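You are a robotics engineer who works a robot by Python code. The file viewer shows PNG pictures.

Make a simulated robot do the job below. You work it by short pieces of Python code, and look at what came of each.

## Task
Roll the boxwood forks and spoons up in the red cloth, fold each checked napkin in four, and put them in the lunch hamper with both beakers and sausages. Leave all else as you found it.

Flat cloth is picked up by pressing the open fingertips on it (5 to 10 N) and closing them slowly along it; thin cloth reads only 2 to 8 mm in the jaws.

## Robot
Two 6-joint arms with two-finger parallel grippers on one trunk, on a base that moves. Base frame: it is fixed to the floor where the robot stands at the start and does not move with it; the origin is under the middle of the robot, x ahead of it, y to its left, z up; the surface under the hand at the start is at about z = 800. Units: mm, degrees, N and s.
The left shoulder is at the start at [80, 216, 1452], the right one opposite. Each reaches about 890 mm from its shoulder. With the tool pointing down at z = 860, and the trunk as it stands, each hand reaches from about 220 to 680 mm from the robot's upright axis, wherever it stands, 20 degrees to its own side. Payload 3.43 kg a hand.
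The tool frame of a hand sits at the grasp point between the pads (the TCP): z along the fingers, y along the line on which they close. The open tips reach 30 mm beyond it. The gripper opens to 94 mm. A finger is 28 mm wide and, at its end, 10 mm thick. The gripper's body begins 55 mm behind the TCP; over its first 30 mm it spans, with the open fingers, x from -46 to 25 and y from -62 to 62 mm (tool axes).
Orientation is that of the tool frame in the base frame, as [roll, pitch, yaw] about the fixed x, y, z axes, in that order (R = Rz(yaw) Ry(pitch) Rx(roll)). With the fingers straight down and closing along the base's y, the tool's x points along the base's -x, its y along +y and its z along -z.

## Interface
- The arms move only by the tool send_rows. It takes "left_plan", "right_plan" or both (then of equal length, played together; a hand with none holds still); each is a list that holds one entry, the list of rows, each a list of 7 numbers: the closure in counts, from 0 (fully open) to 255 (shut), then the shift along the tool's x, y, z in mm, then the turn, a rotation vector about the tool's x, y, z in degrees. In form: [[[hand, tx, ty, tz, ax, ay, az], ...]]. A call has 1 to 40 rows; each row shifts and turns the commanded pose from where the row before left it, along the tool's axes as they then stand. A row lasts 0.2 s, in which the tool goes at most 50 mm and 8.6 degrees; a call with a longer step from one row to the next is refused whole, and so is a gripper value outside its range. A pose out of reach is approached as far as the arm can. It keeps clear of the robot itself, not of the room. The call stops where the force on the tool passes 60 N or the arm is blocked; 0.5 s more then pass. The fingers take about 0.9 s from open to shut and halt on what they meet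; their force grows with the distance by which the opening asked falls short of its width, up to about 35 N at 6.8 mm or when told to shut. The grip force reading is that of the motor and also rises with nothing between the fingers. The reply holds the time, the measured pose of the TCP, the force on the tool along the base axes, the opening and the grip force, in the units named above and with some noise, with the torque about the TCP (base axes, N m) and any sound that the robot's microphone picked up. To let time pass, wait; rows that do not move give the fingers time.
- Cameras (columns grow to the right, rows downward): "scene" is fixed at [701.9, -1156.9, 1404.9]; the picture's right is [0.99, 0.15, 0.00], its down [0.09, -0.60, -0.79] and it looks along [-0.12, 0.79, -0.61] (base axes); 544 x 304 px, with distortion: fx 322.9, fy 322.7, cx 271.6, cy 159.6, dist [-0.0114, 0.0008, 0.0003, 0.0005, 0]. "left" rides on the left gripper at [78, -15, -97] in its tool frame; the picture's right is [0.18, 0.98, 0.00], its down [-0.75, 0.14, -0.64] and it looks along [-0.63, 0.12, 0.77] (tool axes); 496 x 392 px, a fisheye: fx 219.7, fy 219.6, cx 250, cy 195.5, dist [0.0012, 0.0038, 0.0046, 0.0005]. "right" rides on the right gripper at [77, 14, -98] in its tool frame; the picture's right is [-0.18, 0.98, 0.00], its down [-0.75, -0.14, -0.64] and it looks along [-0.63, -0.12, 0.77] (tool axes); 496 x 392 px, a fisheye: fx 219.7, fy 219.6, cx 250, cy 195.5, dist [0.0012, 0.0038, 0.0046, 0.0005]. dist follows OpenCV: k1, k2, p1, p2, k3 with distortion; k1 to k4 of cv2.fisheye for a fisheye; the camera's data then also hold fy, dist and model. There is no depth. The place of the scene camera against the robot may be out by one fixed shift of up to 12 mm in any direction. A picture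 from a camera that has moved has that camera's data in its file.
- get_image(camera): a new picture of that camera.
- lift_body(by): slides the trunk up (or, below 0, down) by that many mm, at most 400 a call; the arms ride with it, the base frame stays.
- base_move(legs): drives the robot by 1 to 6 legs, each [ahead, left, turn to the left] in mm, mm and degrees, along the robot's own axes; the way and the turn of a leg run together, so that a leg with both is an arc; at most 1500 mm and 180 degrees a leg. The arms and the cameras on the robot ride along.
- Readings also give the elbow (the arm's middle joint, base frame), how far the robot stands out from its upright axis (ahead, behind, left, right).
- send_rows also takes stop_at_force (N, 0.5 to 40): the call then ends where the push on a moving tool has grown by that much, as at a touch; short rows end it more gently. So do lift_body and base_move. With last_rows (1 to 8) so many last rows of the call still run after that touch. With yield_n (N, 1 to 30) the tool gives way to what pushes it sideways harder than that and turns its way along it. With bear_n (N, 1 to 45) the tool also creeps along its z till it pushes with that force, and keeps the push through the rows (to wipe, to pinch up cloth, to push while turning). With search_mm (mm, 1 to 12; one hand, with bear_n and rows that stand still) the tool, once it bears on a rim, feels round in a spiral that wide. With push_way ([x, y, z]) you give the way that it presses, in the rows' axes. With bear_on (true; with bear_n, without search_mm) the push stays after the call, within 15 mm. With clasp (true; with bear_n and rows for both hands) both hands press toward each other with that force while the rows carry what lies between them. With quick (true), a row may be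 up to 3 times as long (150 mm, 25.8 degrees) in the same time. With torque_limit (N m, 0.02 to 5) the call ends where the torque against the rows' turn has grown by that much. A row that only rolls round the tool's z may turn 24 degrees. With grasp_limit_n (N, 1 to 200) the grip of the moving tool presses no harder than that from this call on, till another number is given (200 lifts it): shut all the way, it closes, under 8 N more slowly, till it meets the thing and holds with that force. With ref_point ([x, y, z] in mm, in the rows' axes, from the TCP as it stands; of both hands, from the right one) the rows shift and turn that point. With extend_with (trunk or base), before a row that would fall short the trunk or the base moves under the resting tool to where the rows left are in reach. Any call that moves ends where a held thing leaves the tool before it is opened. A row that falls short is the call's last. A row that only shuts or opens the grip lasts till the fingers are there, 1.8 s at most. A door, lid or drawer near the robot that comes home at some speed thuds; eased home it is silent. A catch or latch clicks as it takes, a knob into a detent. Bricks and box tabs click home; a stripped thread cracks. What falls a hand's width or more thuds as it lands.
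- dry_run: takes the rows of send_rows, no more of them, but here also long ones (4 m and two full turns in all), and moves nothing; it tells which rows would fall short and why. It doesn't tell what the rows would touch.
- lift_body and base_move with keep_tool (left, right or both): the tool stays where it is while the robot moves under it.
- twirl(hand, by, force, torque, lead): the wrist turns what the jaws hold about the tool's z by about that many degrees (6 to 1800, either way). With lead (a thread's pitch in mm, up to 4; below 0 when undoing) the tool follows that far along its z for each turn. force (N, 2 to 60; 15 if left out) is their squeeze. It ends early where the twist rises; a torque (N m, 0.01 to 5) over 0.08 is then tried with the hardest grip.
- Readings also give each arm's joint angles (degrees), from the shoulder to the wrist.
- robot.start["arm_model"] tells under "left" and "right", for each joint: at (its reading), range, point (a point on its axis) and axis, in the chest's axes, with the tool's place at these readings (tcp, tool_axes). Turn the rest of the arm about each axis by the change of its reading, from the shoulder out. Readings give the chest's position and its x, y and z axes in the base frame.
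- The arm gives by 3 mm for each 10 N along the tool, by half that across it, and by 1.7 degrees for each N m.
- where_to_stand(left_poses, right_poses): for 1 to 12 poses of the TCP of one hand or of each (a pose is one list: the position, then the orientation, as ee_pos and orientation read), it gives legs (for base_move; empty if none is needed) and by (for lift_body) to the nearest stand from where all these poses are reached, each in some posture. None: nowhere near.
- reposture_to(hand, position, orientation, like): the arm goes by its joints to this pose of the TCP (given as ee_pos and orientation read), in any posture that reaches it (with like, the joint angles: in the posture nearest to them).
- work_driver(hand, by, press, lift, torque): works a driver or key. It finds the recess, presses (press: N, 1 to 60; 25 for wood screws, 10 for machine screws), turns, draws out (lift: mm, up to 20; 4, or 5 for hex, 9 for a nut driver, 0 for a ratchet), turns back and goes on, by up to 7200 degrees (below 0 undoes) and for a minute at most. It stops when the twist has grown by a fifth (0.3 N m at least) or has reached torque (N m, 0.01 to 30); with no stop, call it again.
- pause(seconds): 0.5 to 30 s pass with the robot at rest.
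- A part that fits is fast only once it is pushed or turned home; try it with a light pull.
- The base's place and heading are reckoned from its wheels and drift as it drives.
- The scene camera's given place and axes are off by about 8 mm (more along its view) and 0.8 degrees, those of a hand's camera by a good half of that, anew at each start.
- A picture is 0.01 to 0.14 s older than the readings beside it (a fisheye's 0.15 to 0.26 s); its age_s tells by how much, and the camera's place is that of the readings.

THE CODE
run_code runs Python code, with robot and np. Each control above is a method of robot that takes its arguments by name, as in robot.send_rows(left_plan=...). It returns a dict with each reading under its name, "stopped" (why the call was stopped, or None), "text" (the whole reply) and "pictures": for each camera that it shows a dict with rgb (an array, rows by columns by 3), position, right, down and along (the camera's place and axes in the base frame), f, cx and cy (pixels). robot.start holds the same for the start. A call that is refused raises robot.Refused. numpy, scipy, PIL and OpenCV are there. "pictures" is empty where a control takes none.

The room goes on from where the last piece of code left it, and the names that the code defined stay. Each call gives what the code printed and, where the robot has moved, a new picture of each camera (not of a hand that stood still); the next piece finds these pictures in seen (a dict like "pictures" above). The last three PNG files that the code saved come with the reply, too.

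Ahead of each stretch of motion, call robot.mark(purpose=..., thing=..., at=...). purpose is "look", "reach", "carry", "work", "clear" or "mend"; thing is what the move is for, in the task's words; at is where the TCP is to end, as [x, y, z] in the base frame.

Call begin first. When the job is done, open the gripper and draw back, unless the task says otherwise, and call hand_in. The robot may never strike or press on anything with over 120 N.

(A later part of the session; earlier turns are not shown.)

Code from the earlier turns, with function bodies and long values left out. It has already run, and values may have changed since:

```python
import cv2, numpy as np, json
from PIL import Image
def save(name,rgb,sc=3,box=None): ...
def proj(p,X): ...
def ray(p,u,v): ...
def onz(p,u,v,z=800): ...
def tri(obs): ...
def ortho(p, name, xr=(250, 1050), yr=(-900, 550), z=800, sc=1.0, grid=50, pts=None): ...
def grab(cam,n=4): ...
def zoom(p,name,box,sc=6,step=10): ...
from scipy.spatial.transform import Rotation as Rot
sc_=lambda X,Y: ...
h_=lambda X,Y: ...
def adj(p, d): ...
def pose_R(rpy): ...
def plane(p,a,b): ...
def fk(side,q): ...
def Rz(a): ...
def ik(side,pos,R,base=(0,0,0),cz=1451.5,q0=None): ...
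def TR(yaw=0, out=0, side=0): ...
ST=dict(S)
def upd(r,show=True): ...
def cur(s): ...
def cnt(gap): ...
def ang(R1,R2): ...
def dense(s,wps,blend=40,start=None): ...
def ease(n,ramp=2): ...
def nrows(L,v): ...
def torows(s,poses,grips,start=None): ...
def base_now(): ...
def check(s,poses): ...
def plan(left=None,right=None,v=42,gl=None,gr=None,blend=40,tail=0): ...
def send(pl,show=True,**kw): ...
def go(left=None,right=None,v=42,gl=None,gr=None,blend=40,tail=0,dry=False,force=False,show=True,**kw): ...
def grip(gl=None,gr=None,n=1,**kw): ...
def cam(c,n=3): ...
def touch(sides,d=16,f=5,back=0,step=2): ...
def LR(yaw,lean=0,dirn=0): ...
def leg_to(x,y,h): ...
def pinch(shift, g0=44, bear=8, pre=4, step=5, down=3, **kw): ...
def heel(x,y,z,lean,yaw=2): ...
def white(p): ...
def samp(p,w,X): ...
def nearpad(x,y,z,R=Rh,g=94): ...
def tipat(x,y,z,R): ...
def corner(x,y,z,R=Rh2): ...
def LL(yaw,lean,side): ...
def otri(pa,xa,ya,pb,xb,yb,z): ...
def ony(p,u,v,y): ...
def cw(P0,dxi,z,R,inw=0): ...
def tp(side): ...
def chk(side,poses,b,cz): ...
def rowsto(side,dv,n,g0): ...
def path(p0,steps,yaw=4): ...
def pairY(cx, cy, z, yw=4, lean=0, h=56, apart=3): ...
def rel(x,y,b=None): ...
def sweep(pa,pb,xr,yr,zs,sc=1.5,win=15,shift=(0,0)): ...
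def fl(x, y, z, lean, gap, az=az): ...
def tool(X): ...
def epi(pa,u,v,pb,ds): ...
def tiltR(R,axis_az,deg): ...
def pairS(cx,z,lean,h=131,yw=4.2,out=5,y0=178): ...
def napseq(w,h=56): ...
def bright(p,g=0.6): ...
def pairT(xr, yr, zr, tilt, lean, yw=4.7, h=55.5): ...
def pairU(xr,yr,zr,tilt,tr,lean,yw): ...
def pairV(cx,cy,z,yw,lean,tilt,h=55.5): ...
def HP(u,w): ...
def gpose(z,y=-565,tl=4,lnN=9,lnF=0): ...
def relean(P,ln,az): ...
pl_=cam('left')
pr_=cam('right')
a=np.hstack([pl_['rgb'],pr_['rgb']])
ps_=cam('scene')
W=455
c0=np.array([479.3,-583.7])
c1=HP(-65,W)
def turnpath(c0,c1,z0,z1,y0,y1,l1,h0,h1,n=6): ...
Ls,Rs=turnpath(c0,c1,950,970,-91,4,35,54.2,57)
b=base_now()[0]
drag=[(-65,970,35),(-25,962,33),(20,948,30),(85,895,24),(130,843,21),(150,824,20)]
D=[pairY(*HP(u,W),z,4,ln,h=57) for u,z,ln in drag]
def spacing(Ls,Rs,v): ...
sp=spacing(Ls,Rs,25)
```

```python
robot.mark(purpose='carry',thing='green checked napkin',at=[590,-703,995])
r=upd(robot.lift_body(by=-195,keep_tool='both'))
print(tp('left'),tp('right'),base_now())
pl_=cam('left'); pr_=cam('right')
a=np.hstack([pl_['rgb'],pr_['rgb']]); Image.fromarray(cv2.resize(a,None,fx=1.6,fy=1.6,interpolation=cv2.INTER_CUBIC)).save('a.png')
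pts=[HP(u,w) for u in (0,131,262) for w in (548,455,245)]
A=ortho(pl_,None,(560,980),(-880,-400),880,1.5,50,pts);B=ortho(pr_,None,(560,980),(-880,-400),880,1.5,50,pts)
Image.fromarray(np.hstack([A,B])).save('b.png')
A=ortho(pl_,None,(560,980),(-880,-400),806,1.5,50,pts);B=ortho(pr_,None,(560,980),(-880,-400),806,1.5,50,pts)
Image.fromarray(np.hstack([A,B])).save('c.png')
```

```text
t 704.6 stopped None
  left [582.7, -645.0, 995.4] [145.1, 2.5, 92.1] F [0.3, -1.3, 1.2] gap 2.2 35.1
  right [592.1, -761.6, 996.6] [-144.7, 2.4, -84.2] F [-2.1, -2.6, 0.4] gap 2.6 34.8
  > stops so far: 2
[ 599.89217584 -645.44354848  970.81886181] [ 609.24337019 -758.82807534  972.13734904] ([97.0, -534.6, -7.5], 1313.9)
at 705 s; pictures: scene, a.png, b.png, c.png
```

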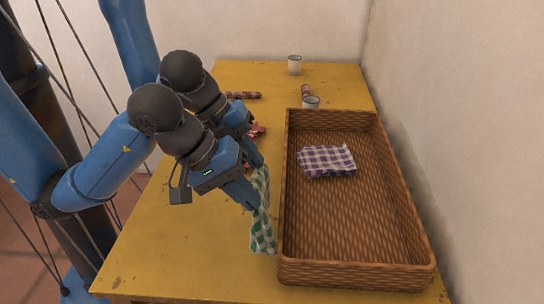

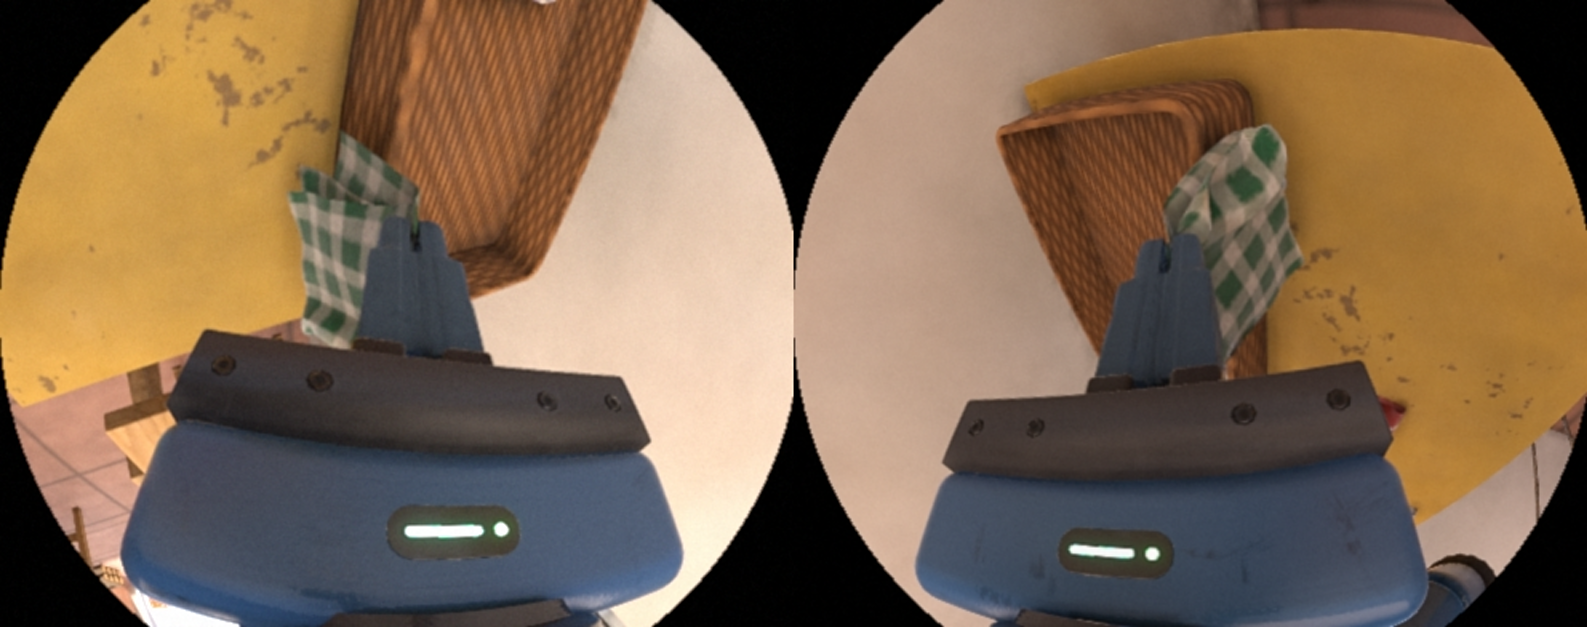

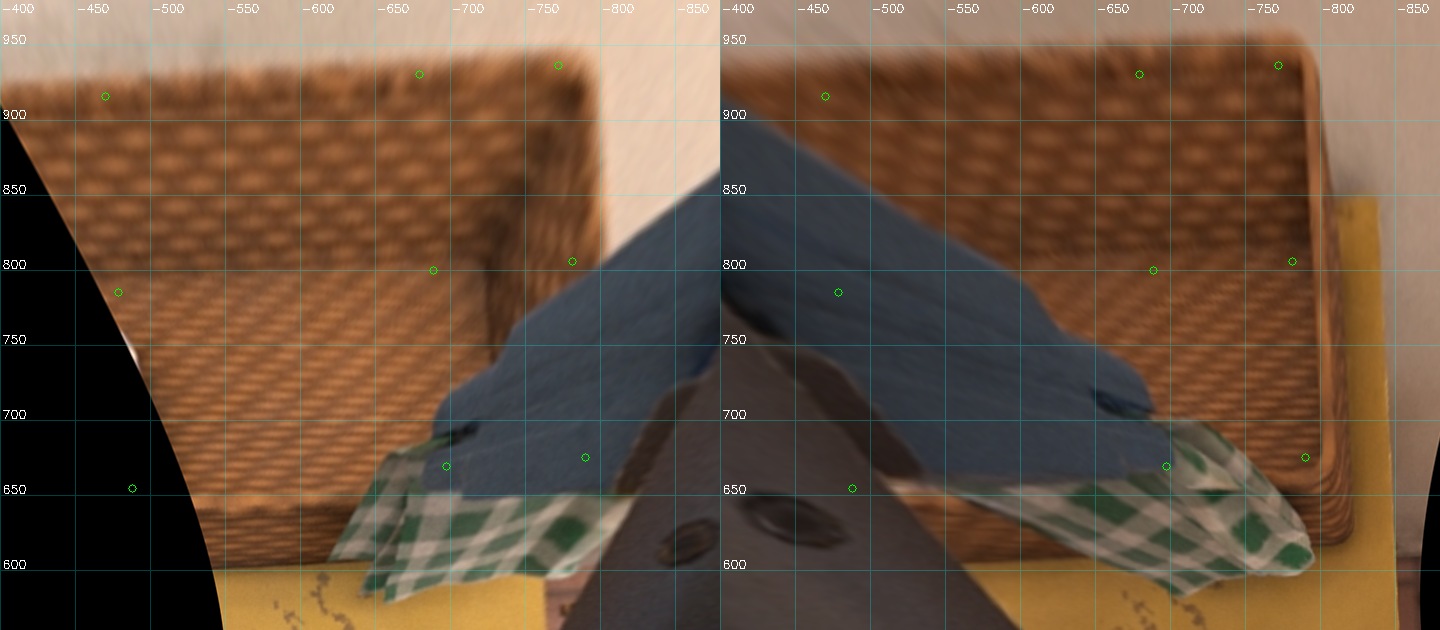

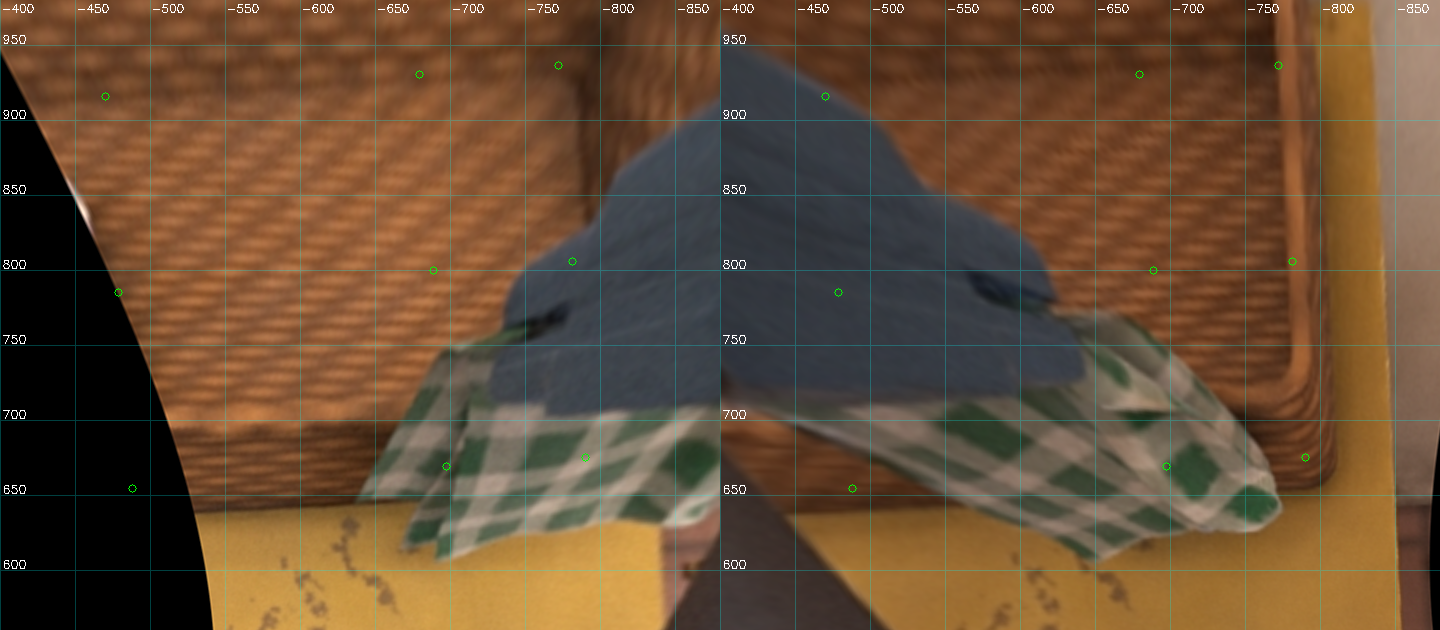

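```python
W=450
D=[pairY(*HP(u,W),z,4,ln,h=57) for u,z,ln in [(-25,962,33),(20,948,30),(85,895,24),(130,845,21),(150,828,20)]]
print(spacing([d[0] for d in D],[d[1] for d in D],18))
robot.mark(purpose='carry',thing='green checked napkin',at=[808,-683,856])
r=go(left=[d[0] for d in D],right=[d[1] for d in D],v=18)
print(tp('left'),tp('right'))
pl_=cam('left'); pr_=cam('right')
a=np.hstack([pl_['rgb'],pr_['rgb']]); Image.fromarray(cv2.resize(a,None,fx=1.6,fy=1.6,interpolation=cv2.INTER_CUBIC)).save('a.png')
A=ortho(pl_,None,(600,950),(-850,-450),812,1.8,50);B=ortho(pr_,None,(600,950),(-850,-450),812,1.8,50)
Image.fromarray(np.hstack([A,B])).save('c.png')
```

```text
[114, 114, 114, 114, 114, 114, 114, 114, 114, 114, 114, 114, 114, 114, 114, 114, 114, 114]
t 708.8 stopped None
  left [803.2, -624.7, 858.1] [159.6, 3.1, 93.3] F [-0.6, -0.5, 3.1] gap 2.2 35.2
  right [810.2, -741.0, 855.0] [-160.2, 2.9, -84.9] F [-2.8, -0.7, 2.2] gap 2.6 35.3
  > left joints allow a turn about the tool's z of: [110.0, -230.0]
  > right joints allow a turn about the tool's z of: [260.0, -70.0]
  > stops so far: 2
[ 813.72735413 -625.61613515  830.02268689] [ 820.19496018 -738.67423978  826.8097249 ]
at 709 s; pictures: scene, right, left, a.png, c.png
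```

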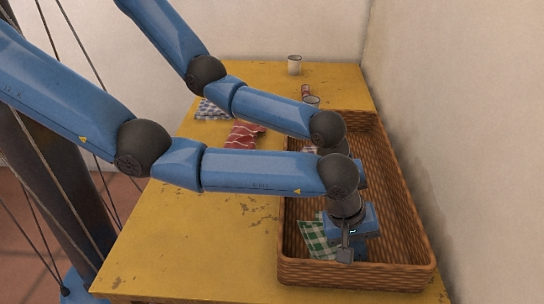

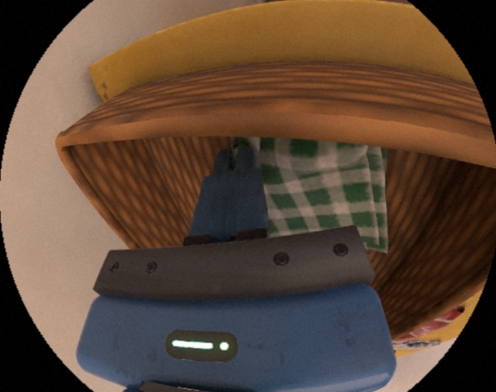

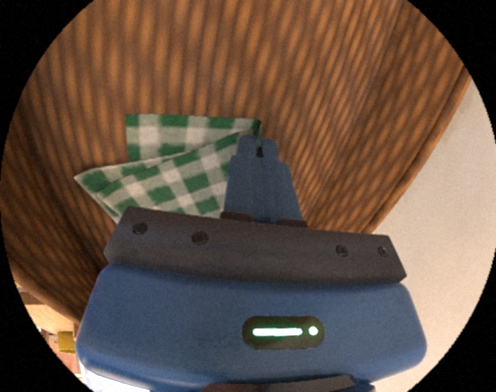

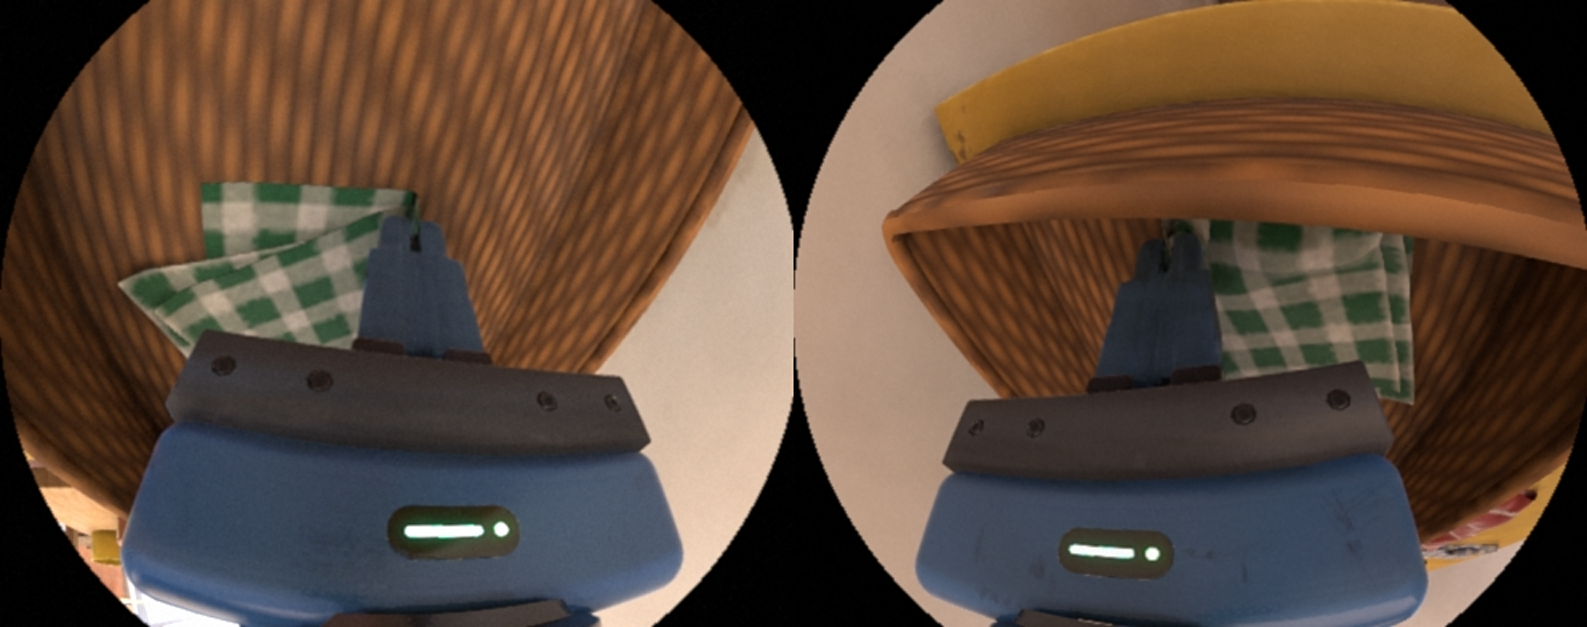

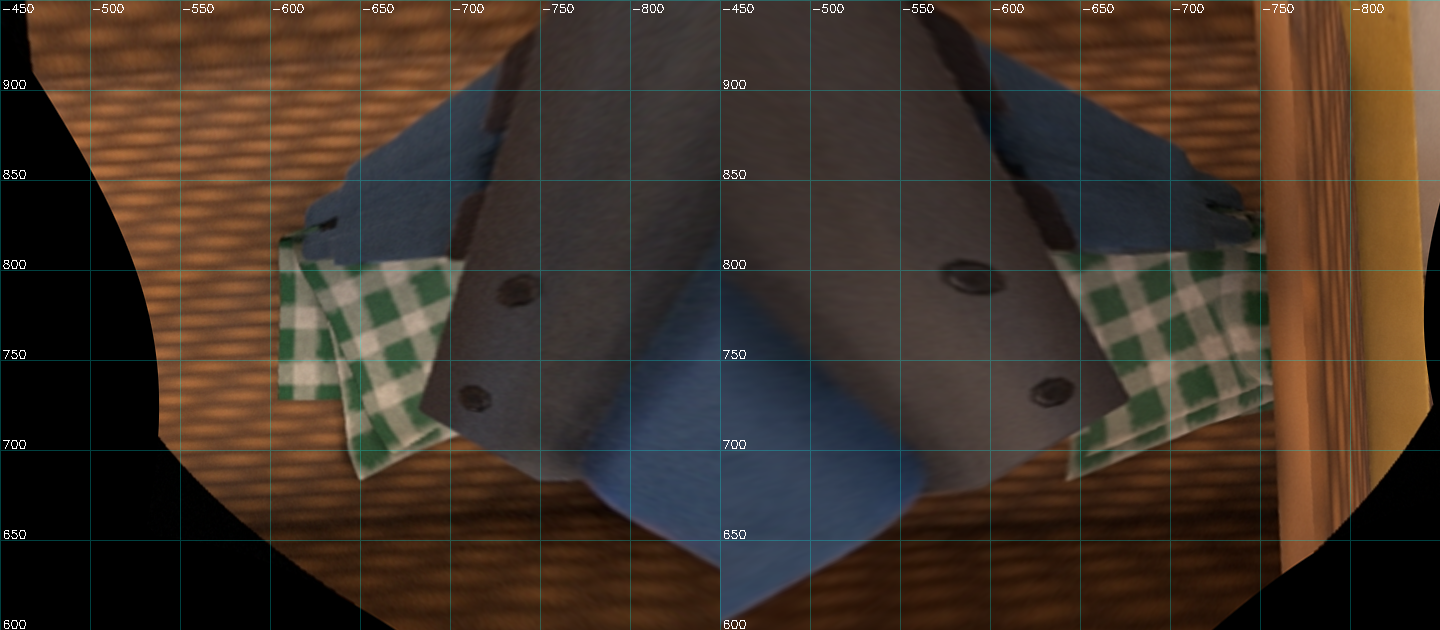

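```python
robot.mark(purpose='clear',thing='green checked napkin',at=[800,-683,965])
L,R=pairY(*HP(153,W),824,4,20,h=57)
go(left=[L],right=[R],v=10,show=False)
grip(cnt(18),cnt(18),n=2)
P=[pairY(*HP(u,W),z,4,ln,h=57) for u,z,ln in [(165,826,20),(168,850,20),(120,945,24)]]
r=go(left=[p[0] for p in P],right=[p[1] for p in P],v=25,blend=15)
print(tp('left'),tp('right'))
pl_=cam('left'); pr_=cam('right')
a=np.hstack([pl_['rgb'],pr_['rgb']]); Image.fromarray(cv2.resize(a,None,fx=1.6,fy=1.6,interpolation=cv2.INTER_CUBIC)).save('a.png')
A=ortho(pl_,None,(600,950),(-850,-450),812,1.8,50);B=ortho(pr_,None,(600,950),(-850,-450),812,1.8,50)
Image.fromarray(np.hstack([A,B])).save('c.png')
ps_=cam('scene'); zoom(ps_,'b.png',(270,170,430,290),6)
```

```text
t 711.2 stopped None
  left [807.2, -624.1, 850.9] [160.0, 2.8, 92.8] F [-0.1, 0.3, 1.7] gap 18.2 0.0
  right [815.8, -741.3, 852.4] [-159.8, 2.9, -84.8] F [-0.8, -1.5, 1.2] gap 17.6 0.1
  > left joints allow a turn about the tool's z of: [110.0, -230.0]
  > right joints allow a turn about the tool's z of: [260.0, -70.0]
  > stops so far: 2
t 713.3 stopped None
  left [772.0, -628.1, 973.1] [156.2, 2.5, 92.9] F [1.0, -0.5, 0.6] gap 18.2 0.0
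  right [780.2, -743.5, 971.7] [-156.3, 2.6, -84.7] F [0.1, -1.7, -1.3] gap 17.6 0.1
  > left joints allow a turn about the tool's z of: [110.0, -230.0]
  > right joints allow a turn about the tool's z of: [260.0, -70.0]
  > stops so far: 2
[ 784.15142987 -628.6832698   945.67733513] [ 792.09177541 -741.14536721  944.25840052]
at 713 s; pictures: scene, right, left, a.png, c.png, b.png
```

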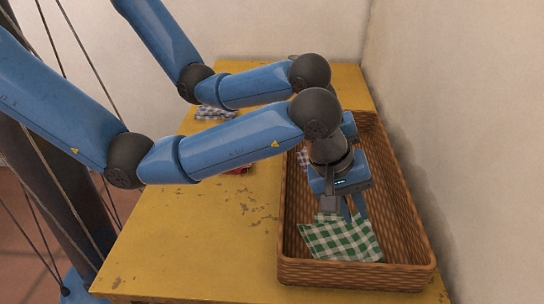

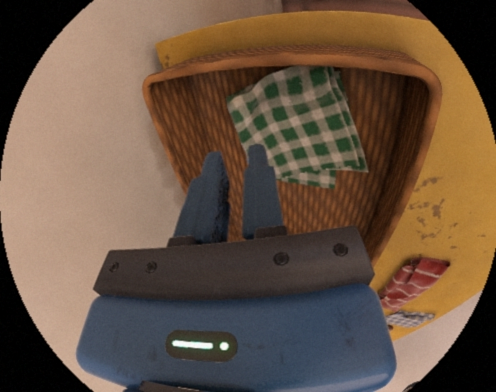

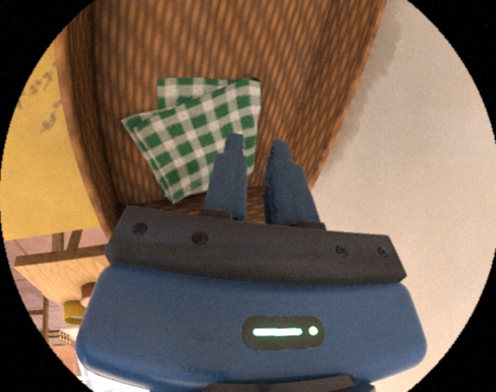

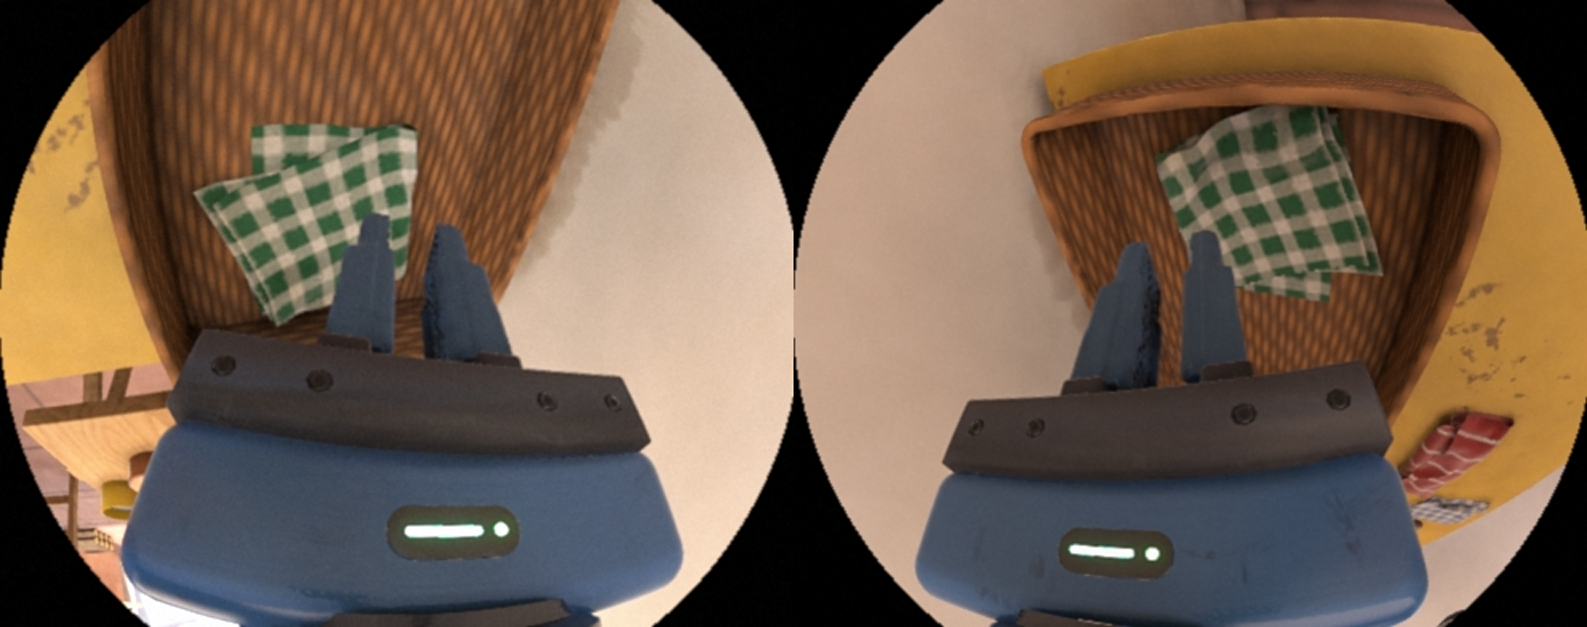

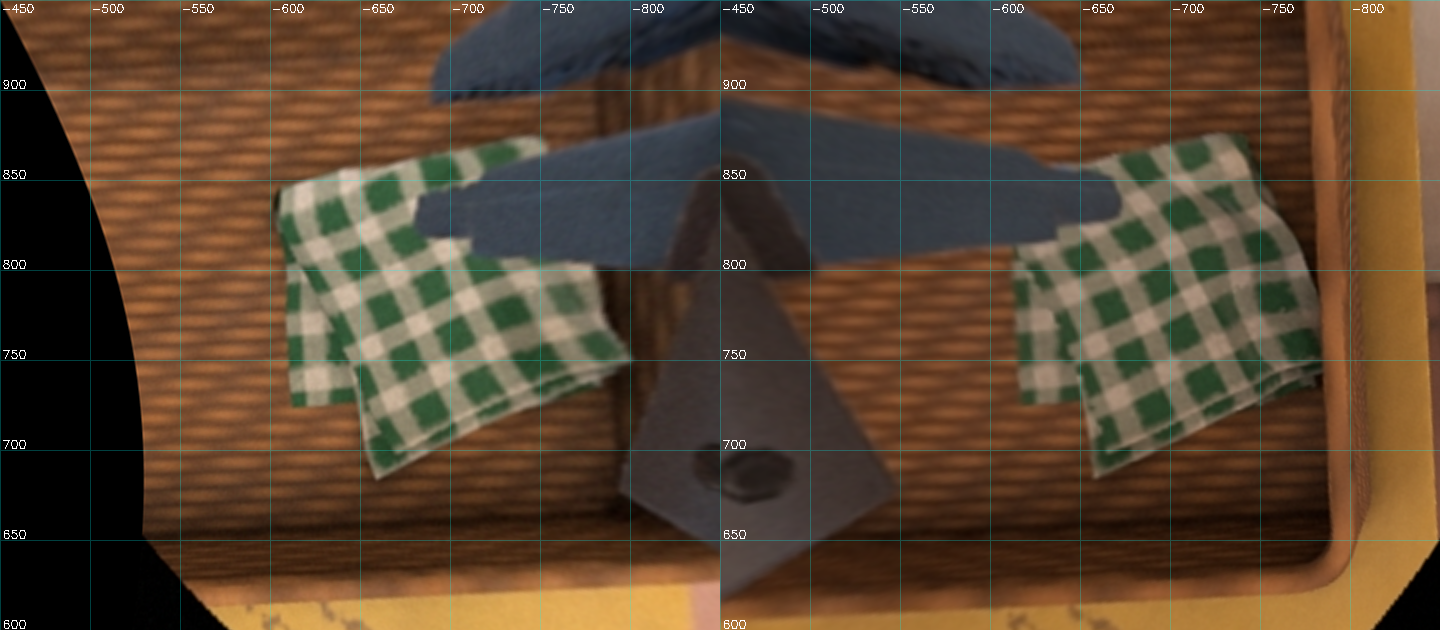

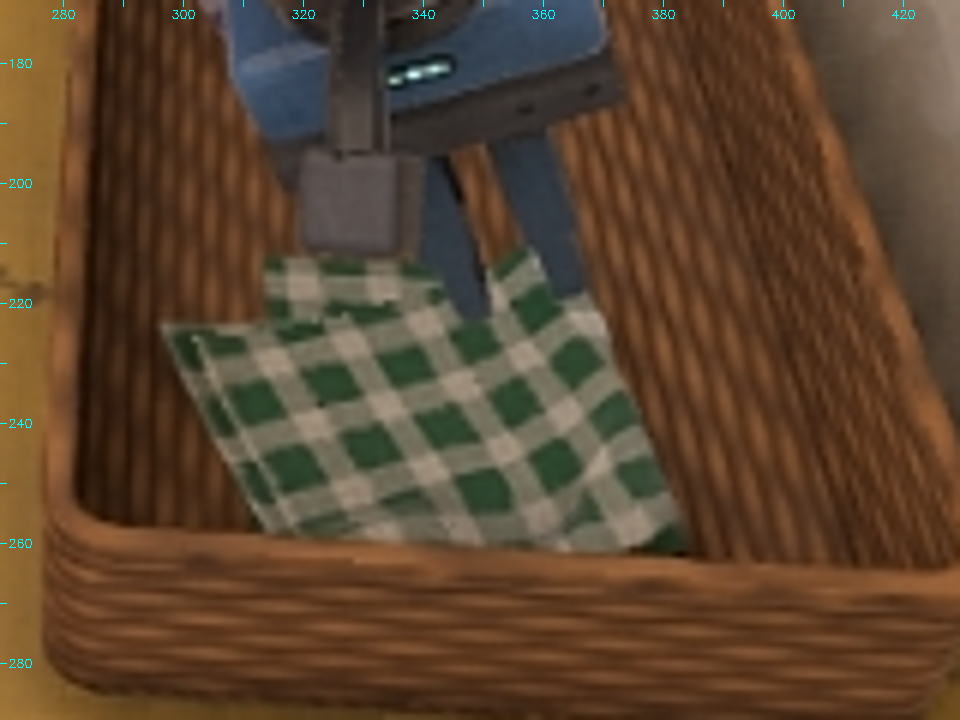

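```python
pl_=cam('left',5); pr_=cam('right',5)
A=ortho(pl_,None,(660,890),(-810,-580),809,3,25);B=ortho(pr_,None,(660,890),(-810,-580),809,3,25)
Image.fromarray(np.hstack([A,B])).save('c.png')
zoom(pl_,'a.png',(105,60,285,220),6); zoom(pr_,'b.png',(215,50,385,200),6)
```

```text
at 713 s; pictures: c.png, a.png, b.png
```

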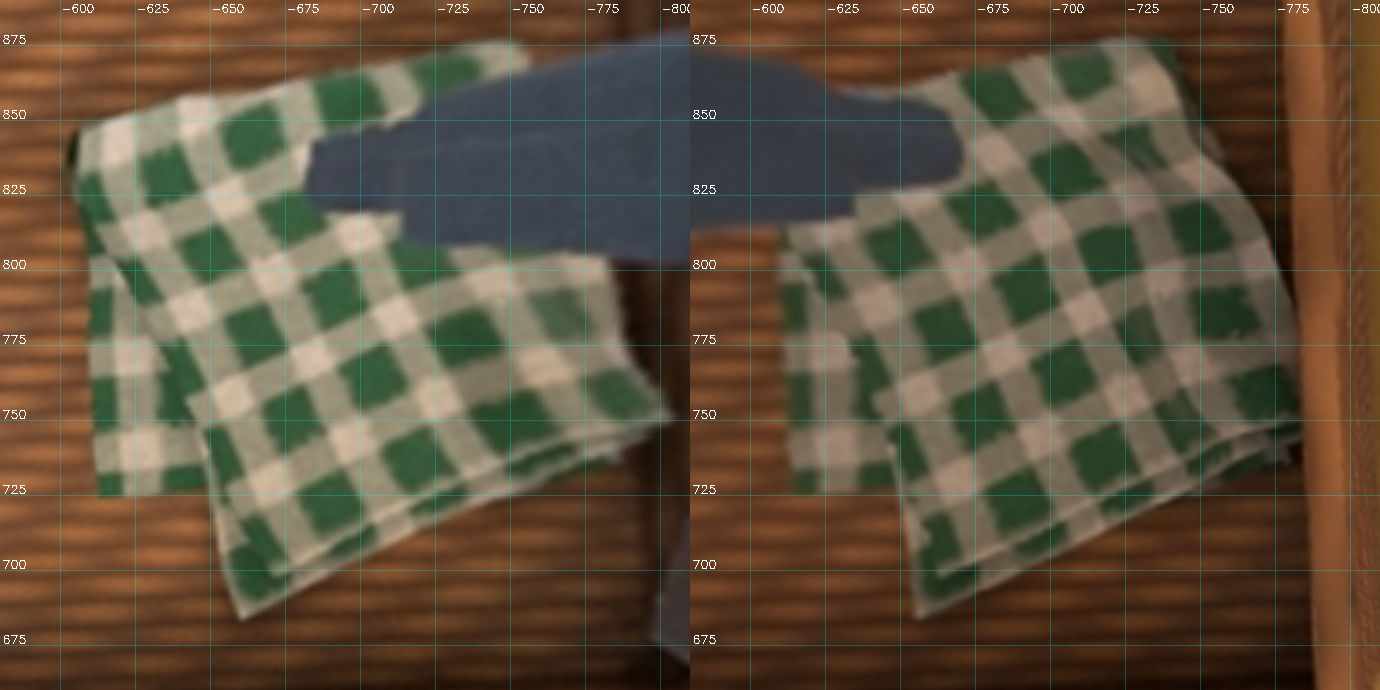

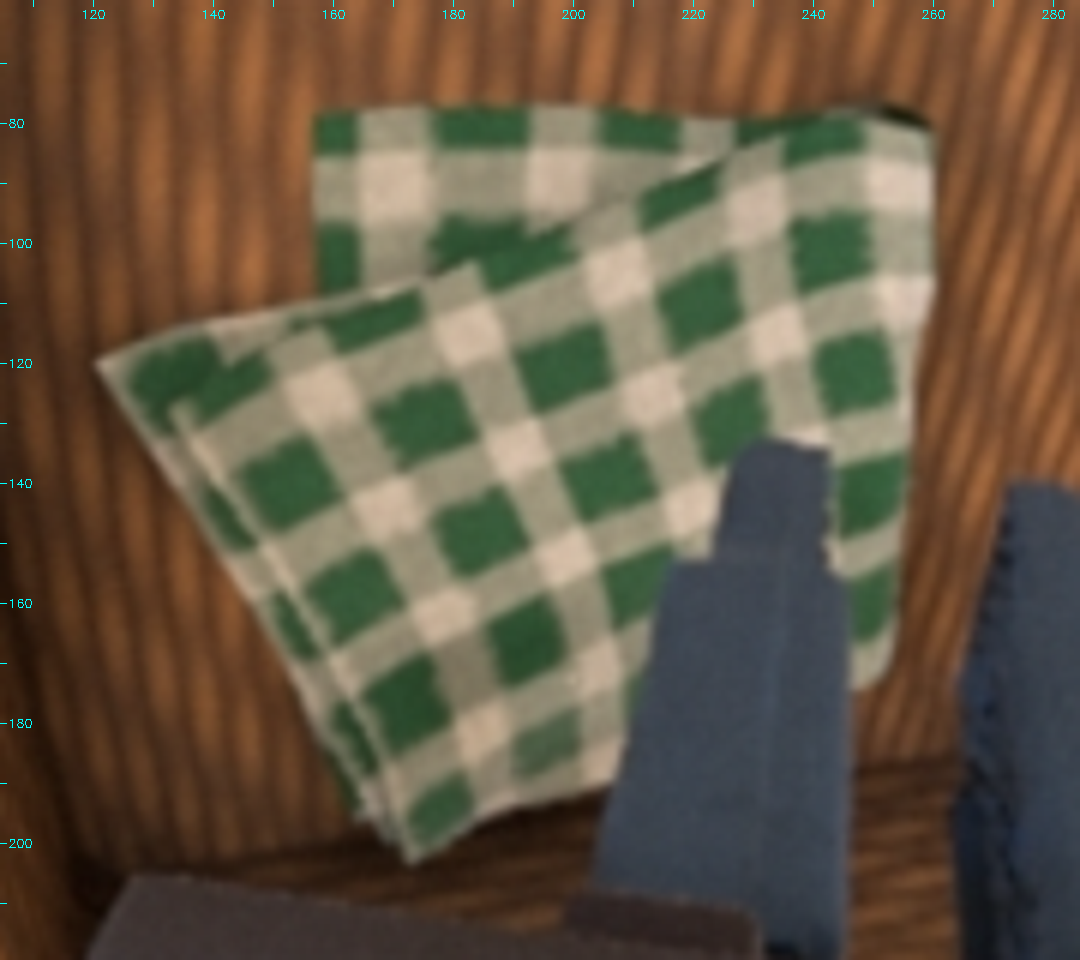

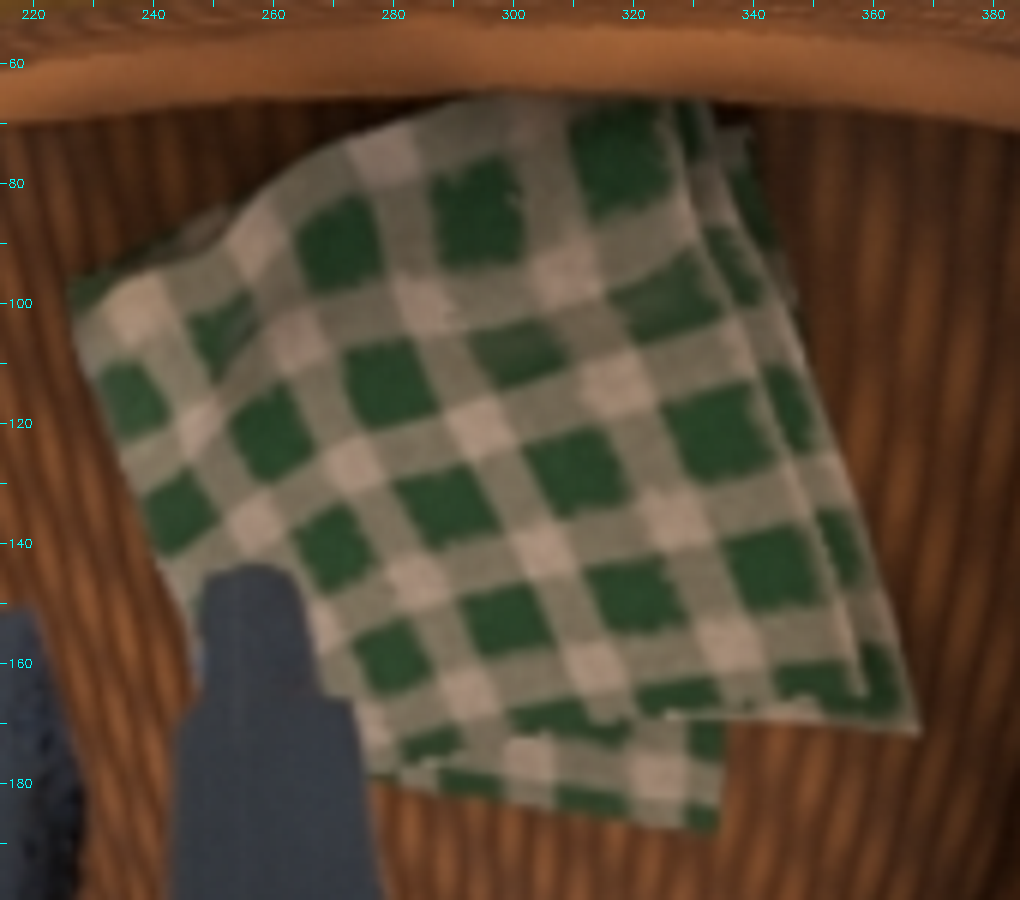

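```python
b,cz=base_now()
for ln in (0,4,8):
    Rg=LR(-170,ln,0)
    print(ln,Rg[:,2].round(2),chk('left',[tipat(704,-663,z,Rg) for z in (930,900,870,840,808)],b,cz))
RR=cur('right')[1]
print(chk('right',[tipat(720,-800,960,RR),pairY(560,-740,950,4,35)[1],pairY(520,-700,930,4,35)[1]],b,cz))
```

```text
0 [ 0. -0. -1.] [(63, -109, 0.0), (60, -105, 0.0), (56, -100, 0.0), (51, -95, 0.0), (44, -89, 0.0)]
4 [ 0.07 -0.   -1.  ] [(68, -108, 0.0), (65, -104, 0.0), (61, -99, 0.0), (56, -94, 0.0), (50, -88, 0.0)]
8 [ 0.14 -0.   -0.99] [(72, -107, 0.0), (69, -103, 0.0), (66, -98, 0.0), (61, -93, 0.0), (56, -88, 0.0)]
[(98, -104, 0.0), (134, -99, 0.0), (139, -94, 0.0)]
at 713 s; pictures: none, as the robot has not moved
```

```python
robot.mark(purpose='mend',thing='green checked napkin',at=[704,-663,865])
Lw=[tipat(765,-625,938,LR(-100,16,0)),tipat(725,-645,915,LR(-150,6,0)),tipat(706,-662,880,LR(-170,0,0)),tipat(704,-663,835,LR(-170,0,0))]
Rw=[pairY(735,-730,955,4,27)[1],pairY(660,-745,960,4,32)[1],pairY(610,-745,955,4,34)[1],pairY(590,-745,950,4,35)[1]]
go(left=Lw,right=Rw,v=35,gl=cnt(42),dry=True)
r=go(left=Lw,right=Rw,v=35,gl=cnt(42),blend=25)
print(tp('left'),tp('right'))
pl_=cam('left',5); pr_=cam('right',5)
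A=ortho(pl_,None,(640,870),(-790,-560),809,3,25);B=ortho(pr_,None,(640,870),(-790,-560),809,3,25)
Image.fromarray(np.hstack([A,B])).save('c.png')
a=np.hstack([pl_['rgb'],pr_['rgb']]); Image.fromarray(cv2.resize(a,None,fx=1.6,fy=1.6,interpolation=cv2.INTER_CUBIC)).save('a.png')
```

```text
ik left worst 0 [ -26.1   44.5    0.    50.1   -0.   -94.6 -136.4] elbow z 1062.0 rows 17
ik right worst 0 [   4.     3.6    0.   128.9   11.9  -99.  -101. ] elbow z 955.0 rows 17
every row is in reach
t 717.1 stopped None
  left [704.7, -663.5, 864.6] [180.0, -0.1, 10.0] F [1.6, -0.8, 1.7] gap 42.2 0.1
  right [576.7, -803.5, 974.6] [-144.8, 2.2, -84.3] F [0.0, -2.6, -2.0] gap 17.6 0.0
  > left joints allow a turn about the tool's z of: [30.0, -300.0]
  > right joints allow a turn about the tool's z of: [270.0, -70.0]
  > stops so far: 2
[ 704.75156439 -663.49090781  834.60004569] [ 593.81400055 -800.84606749  950.10372217]
at 717 s; pictures: scene, right, left, c.png, a.png
```

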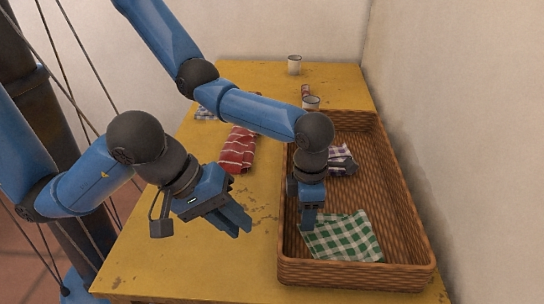

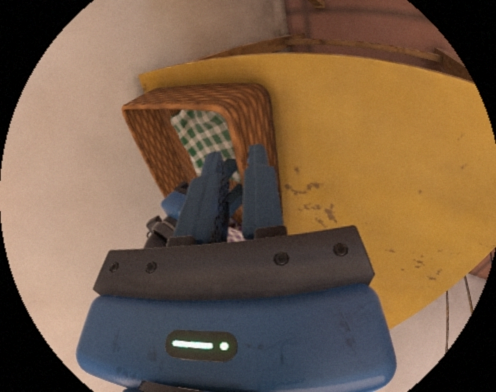

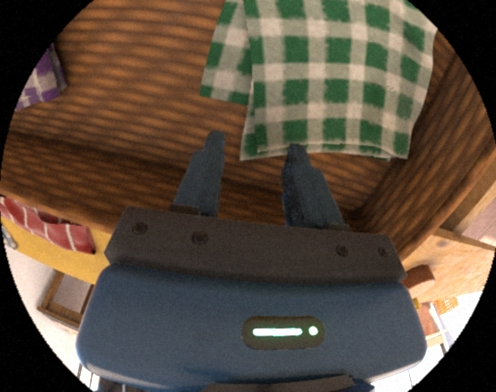

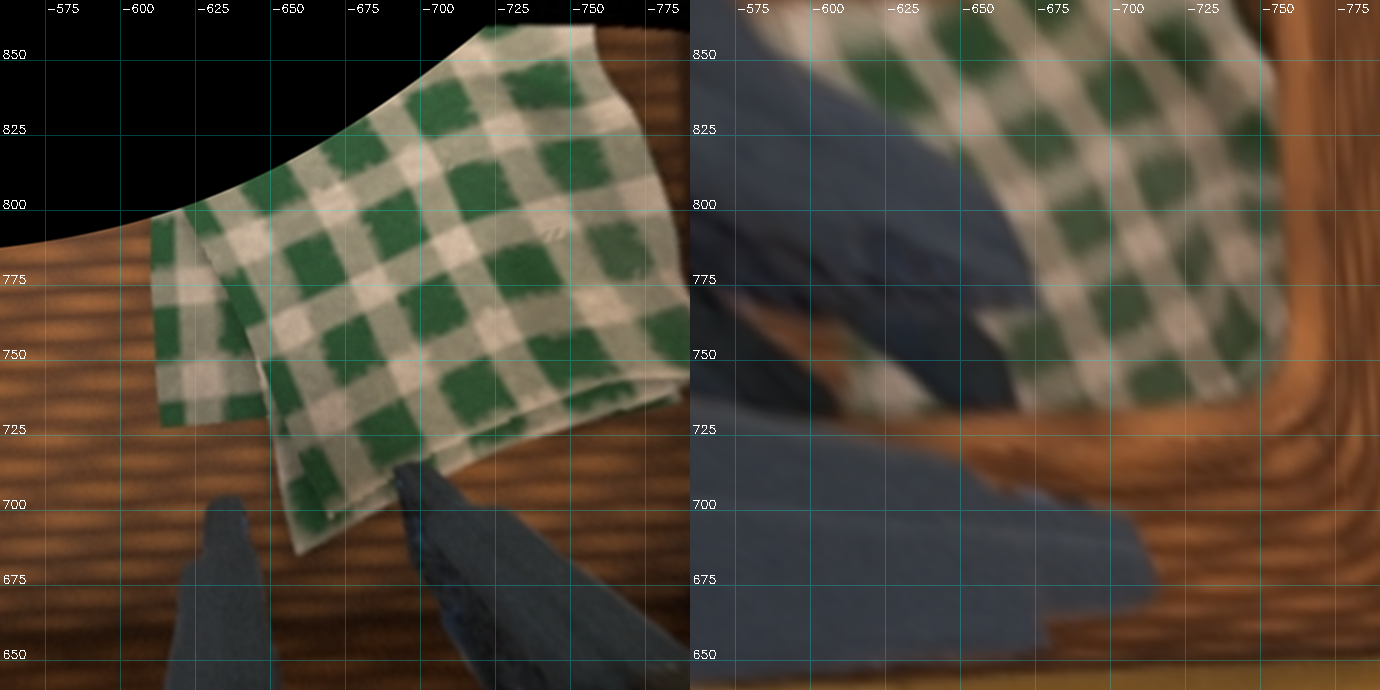

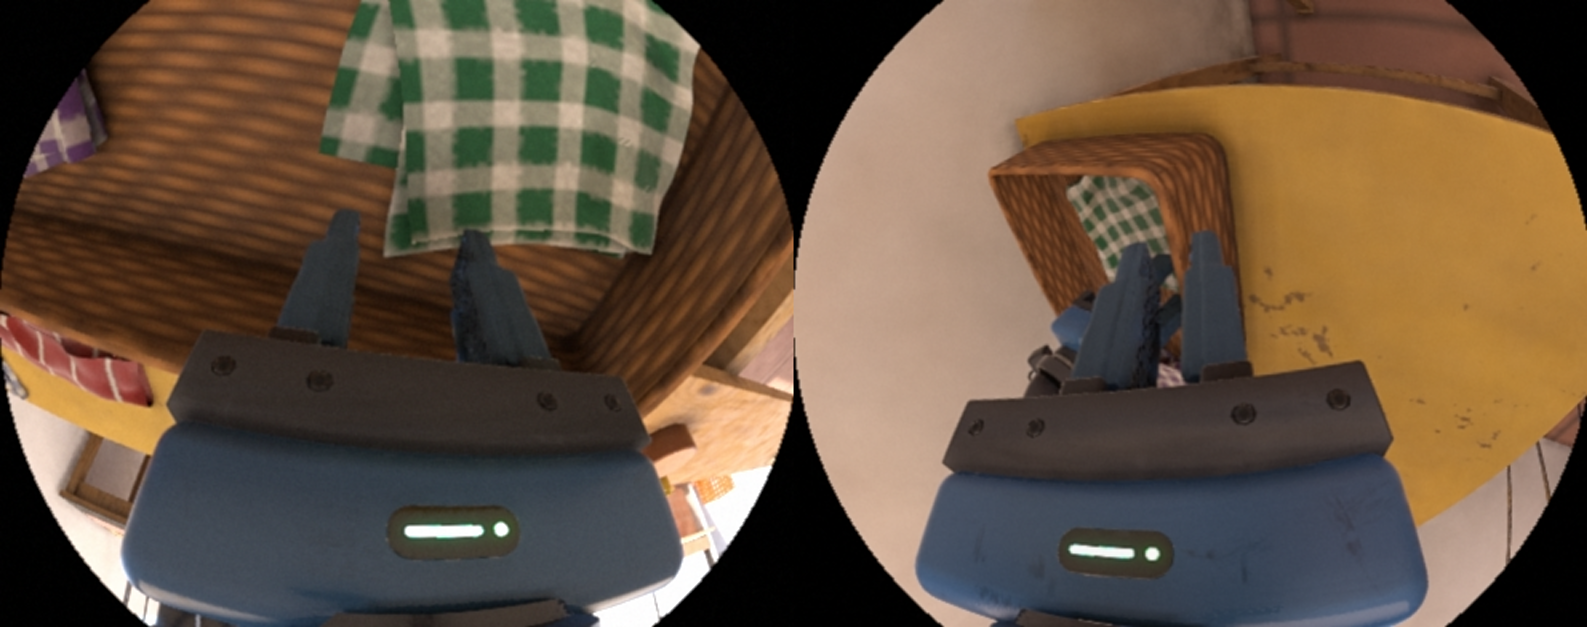

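```python
robot.mark(purpose='mend',thing='green checked napkin',at=[710,-683,838])
Rg=LR(-170,0,0)
go(left=[tipat(707,-667,813,Rg)],v=14,show=False,tail=1)
print(tp('left'),ST['left_wrist_force'])
d=np.array([np.sin(np.radians(10)),-np.cos(np.radians(10))])*16
r=pinch({'left':tuple(d)},g0=42,bear=6,step=4)
print(tp('left'))
pl_=cam('left',5)
A=ortho(pl_,'c.png',(640,870),(-790,-560),809,3,25)
zoom(pl_,'a.png',(150,20,420,230),4)
```

```text
[ 706.45156439 -666.29090781  812.80004569] [1.0, -1.0, 2.1]
t 721.1 stopped None
  left [709.3, -681.2, 840.7] [179.7, -0.3, 10.2] F [1.9, 0.9, 5.4] gap 4.8 5.2
  right [576.0, -803.1, 974.7] [-144.8, 2.2, -84.3] F [0.0, -2.4, -1.5] gap 17.6 0.1
  > left joints allow a turn about the tool's z of: [30.0, -300.0]
  > stops so far: 2
[ 709.48241054 -681.32678048  810.70082246]
at 721 s; pictures: scene, left, c.png, a.png
```

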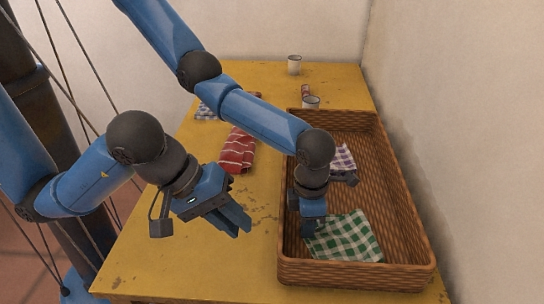

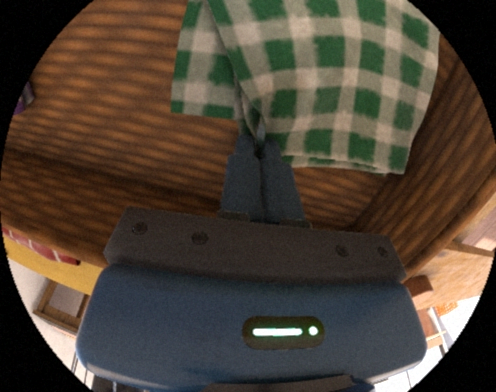

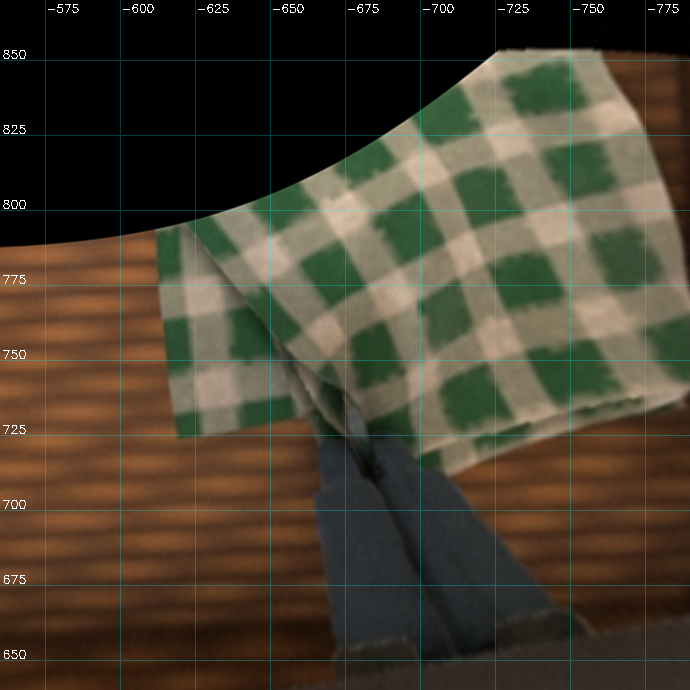

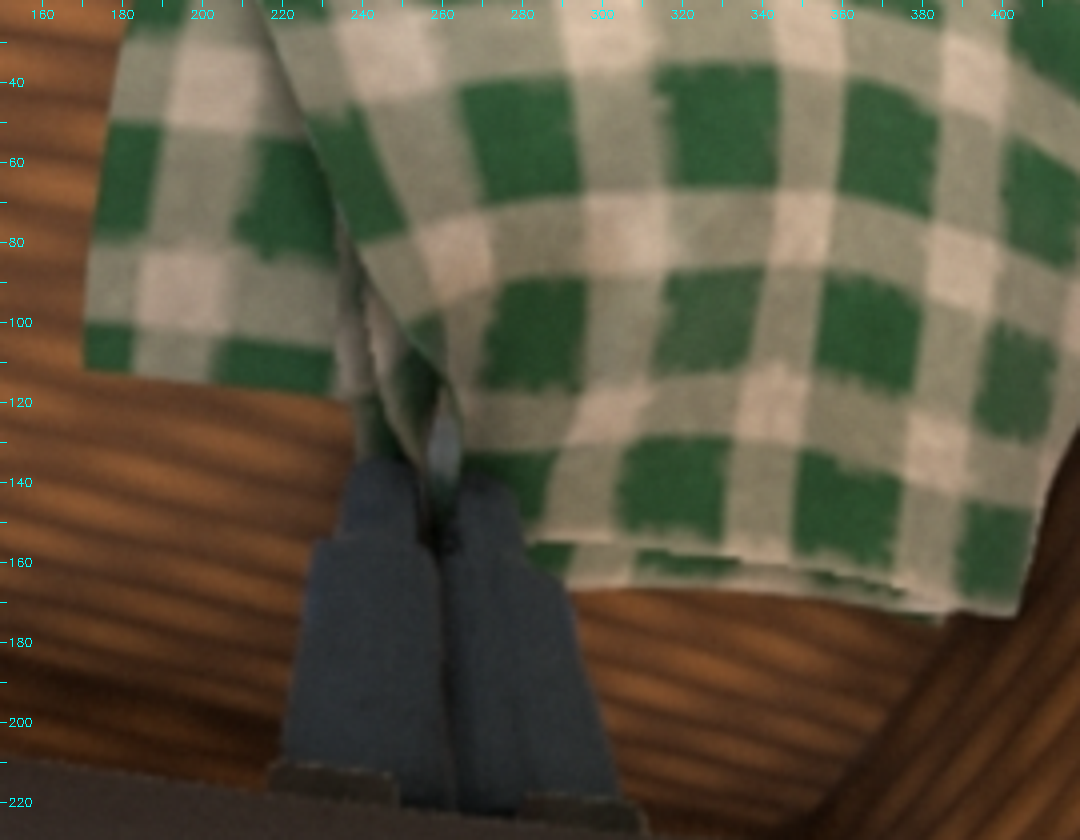

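```python
robot.mark(purpose='work',thing='green checked napkin',at=[738,-650,860])
r=go(left=[tipat(713,-680,838,LR(-171,0,0)),tipat(730,-664,846,LR(-178,0,0)),tipat(738,-652,832,LR(-184,0,0))],v=10,blend=10)
print(tp('left'))
pl_=cam('left',5); ps_=cam('scene',4)
A=ortho(pl_,'c.png',(660,890),(-790,-560),811,3,25)
zoom(ps_,'b.png',(280,180,420,280),7)
```

```text
t 724.5 stopped None
  left [738.3, -653.0, 859.6] [-179.8, 0.4, -4.1] F [1.7, -2.0, 0.9] gap 2.2 34.7
  right [576.4, -803.3, 974.5] [-144.9, 2.3, -84.3] F [-1.4, -2.0, -0.7] gap 17.6 0.1
  > left joints allow a turn about the tool's z of: [10.0, -320.0]
  > stops so far: 2
[ 738.09858664 -652.88057428  829.60091384]
at 725 s; pictures: scene, left, c.png, b.png
```

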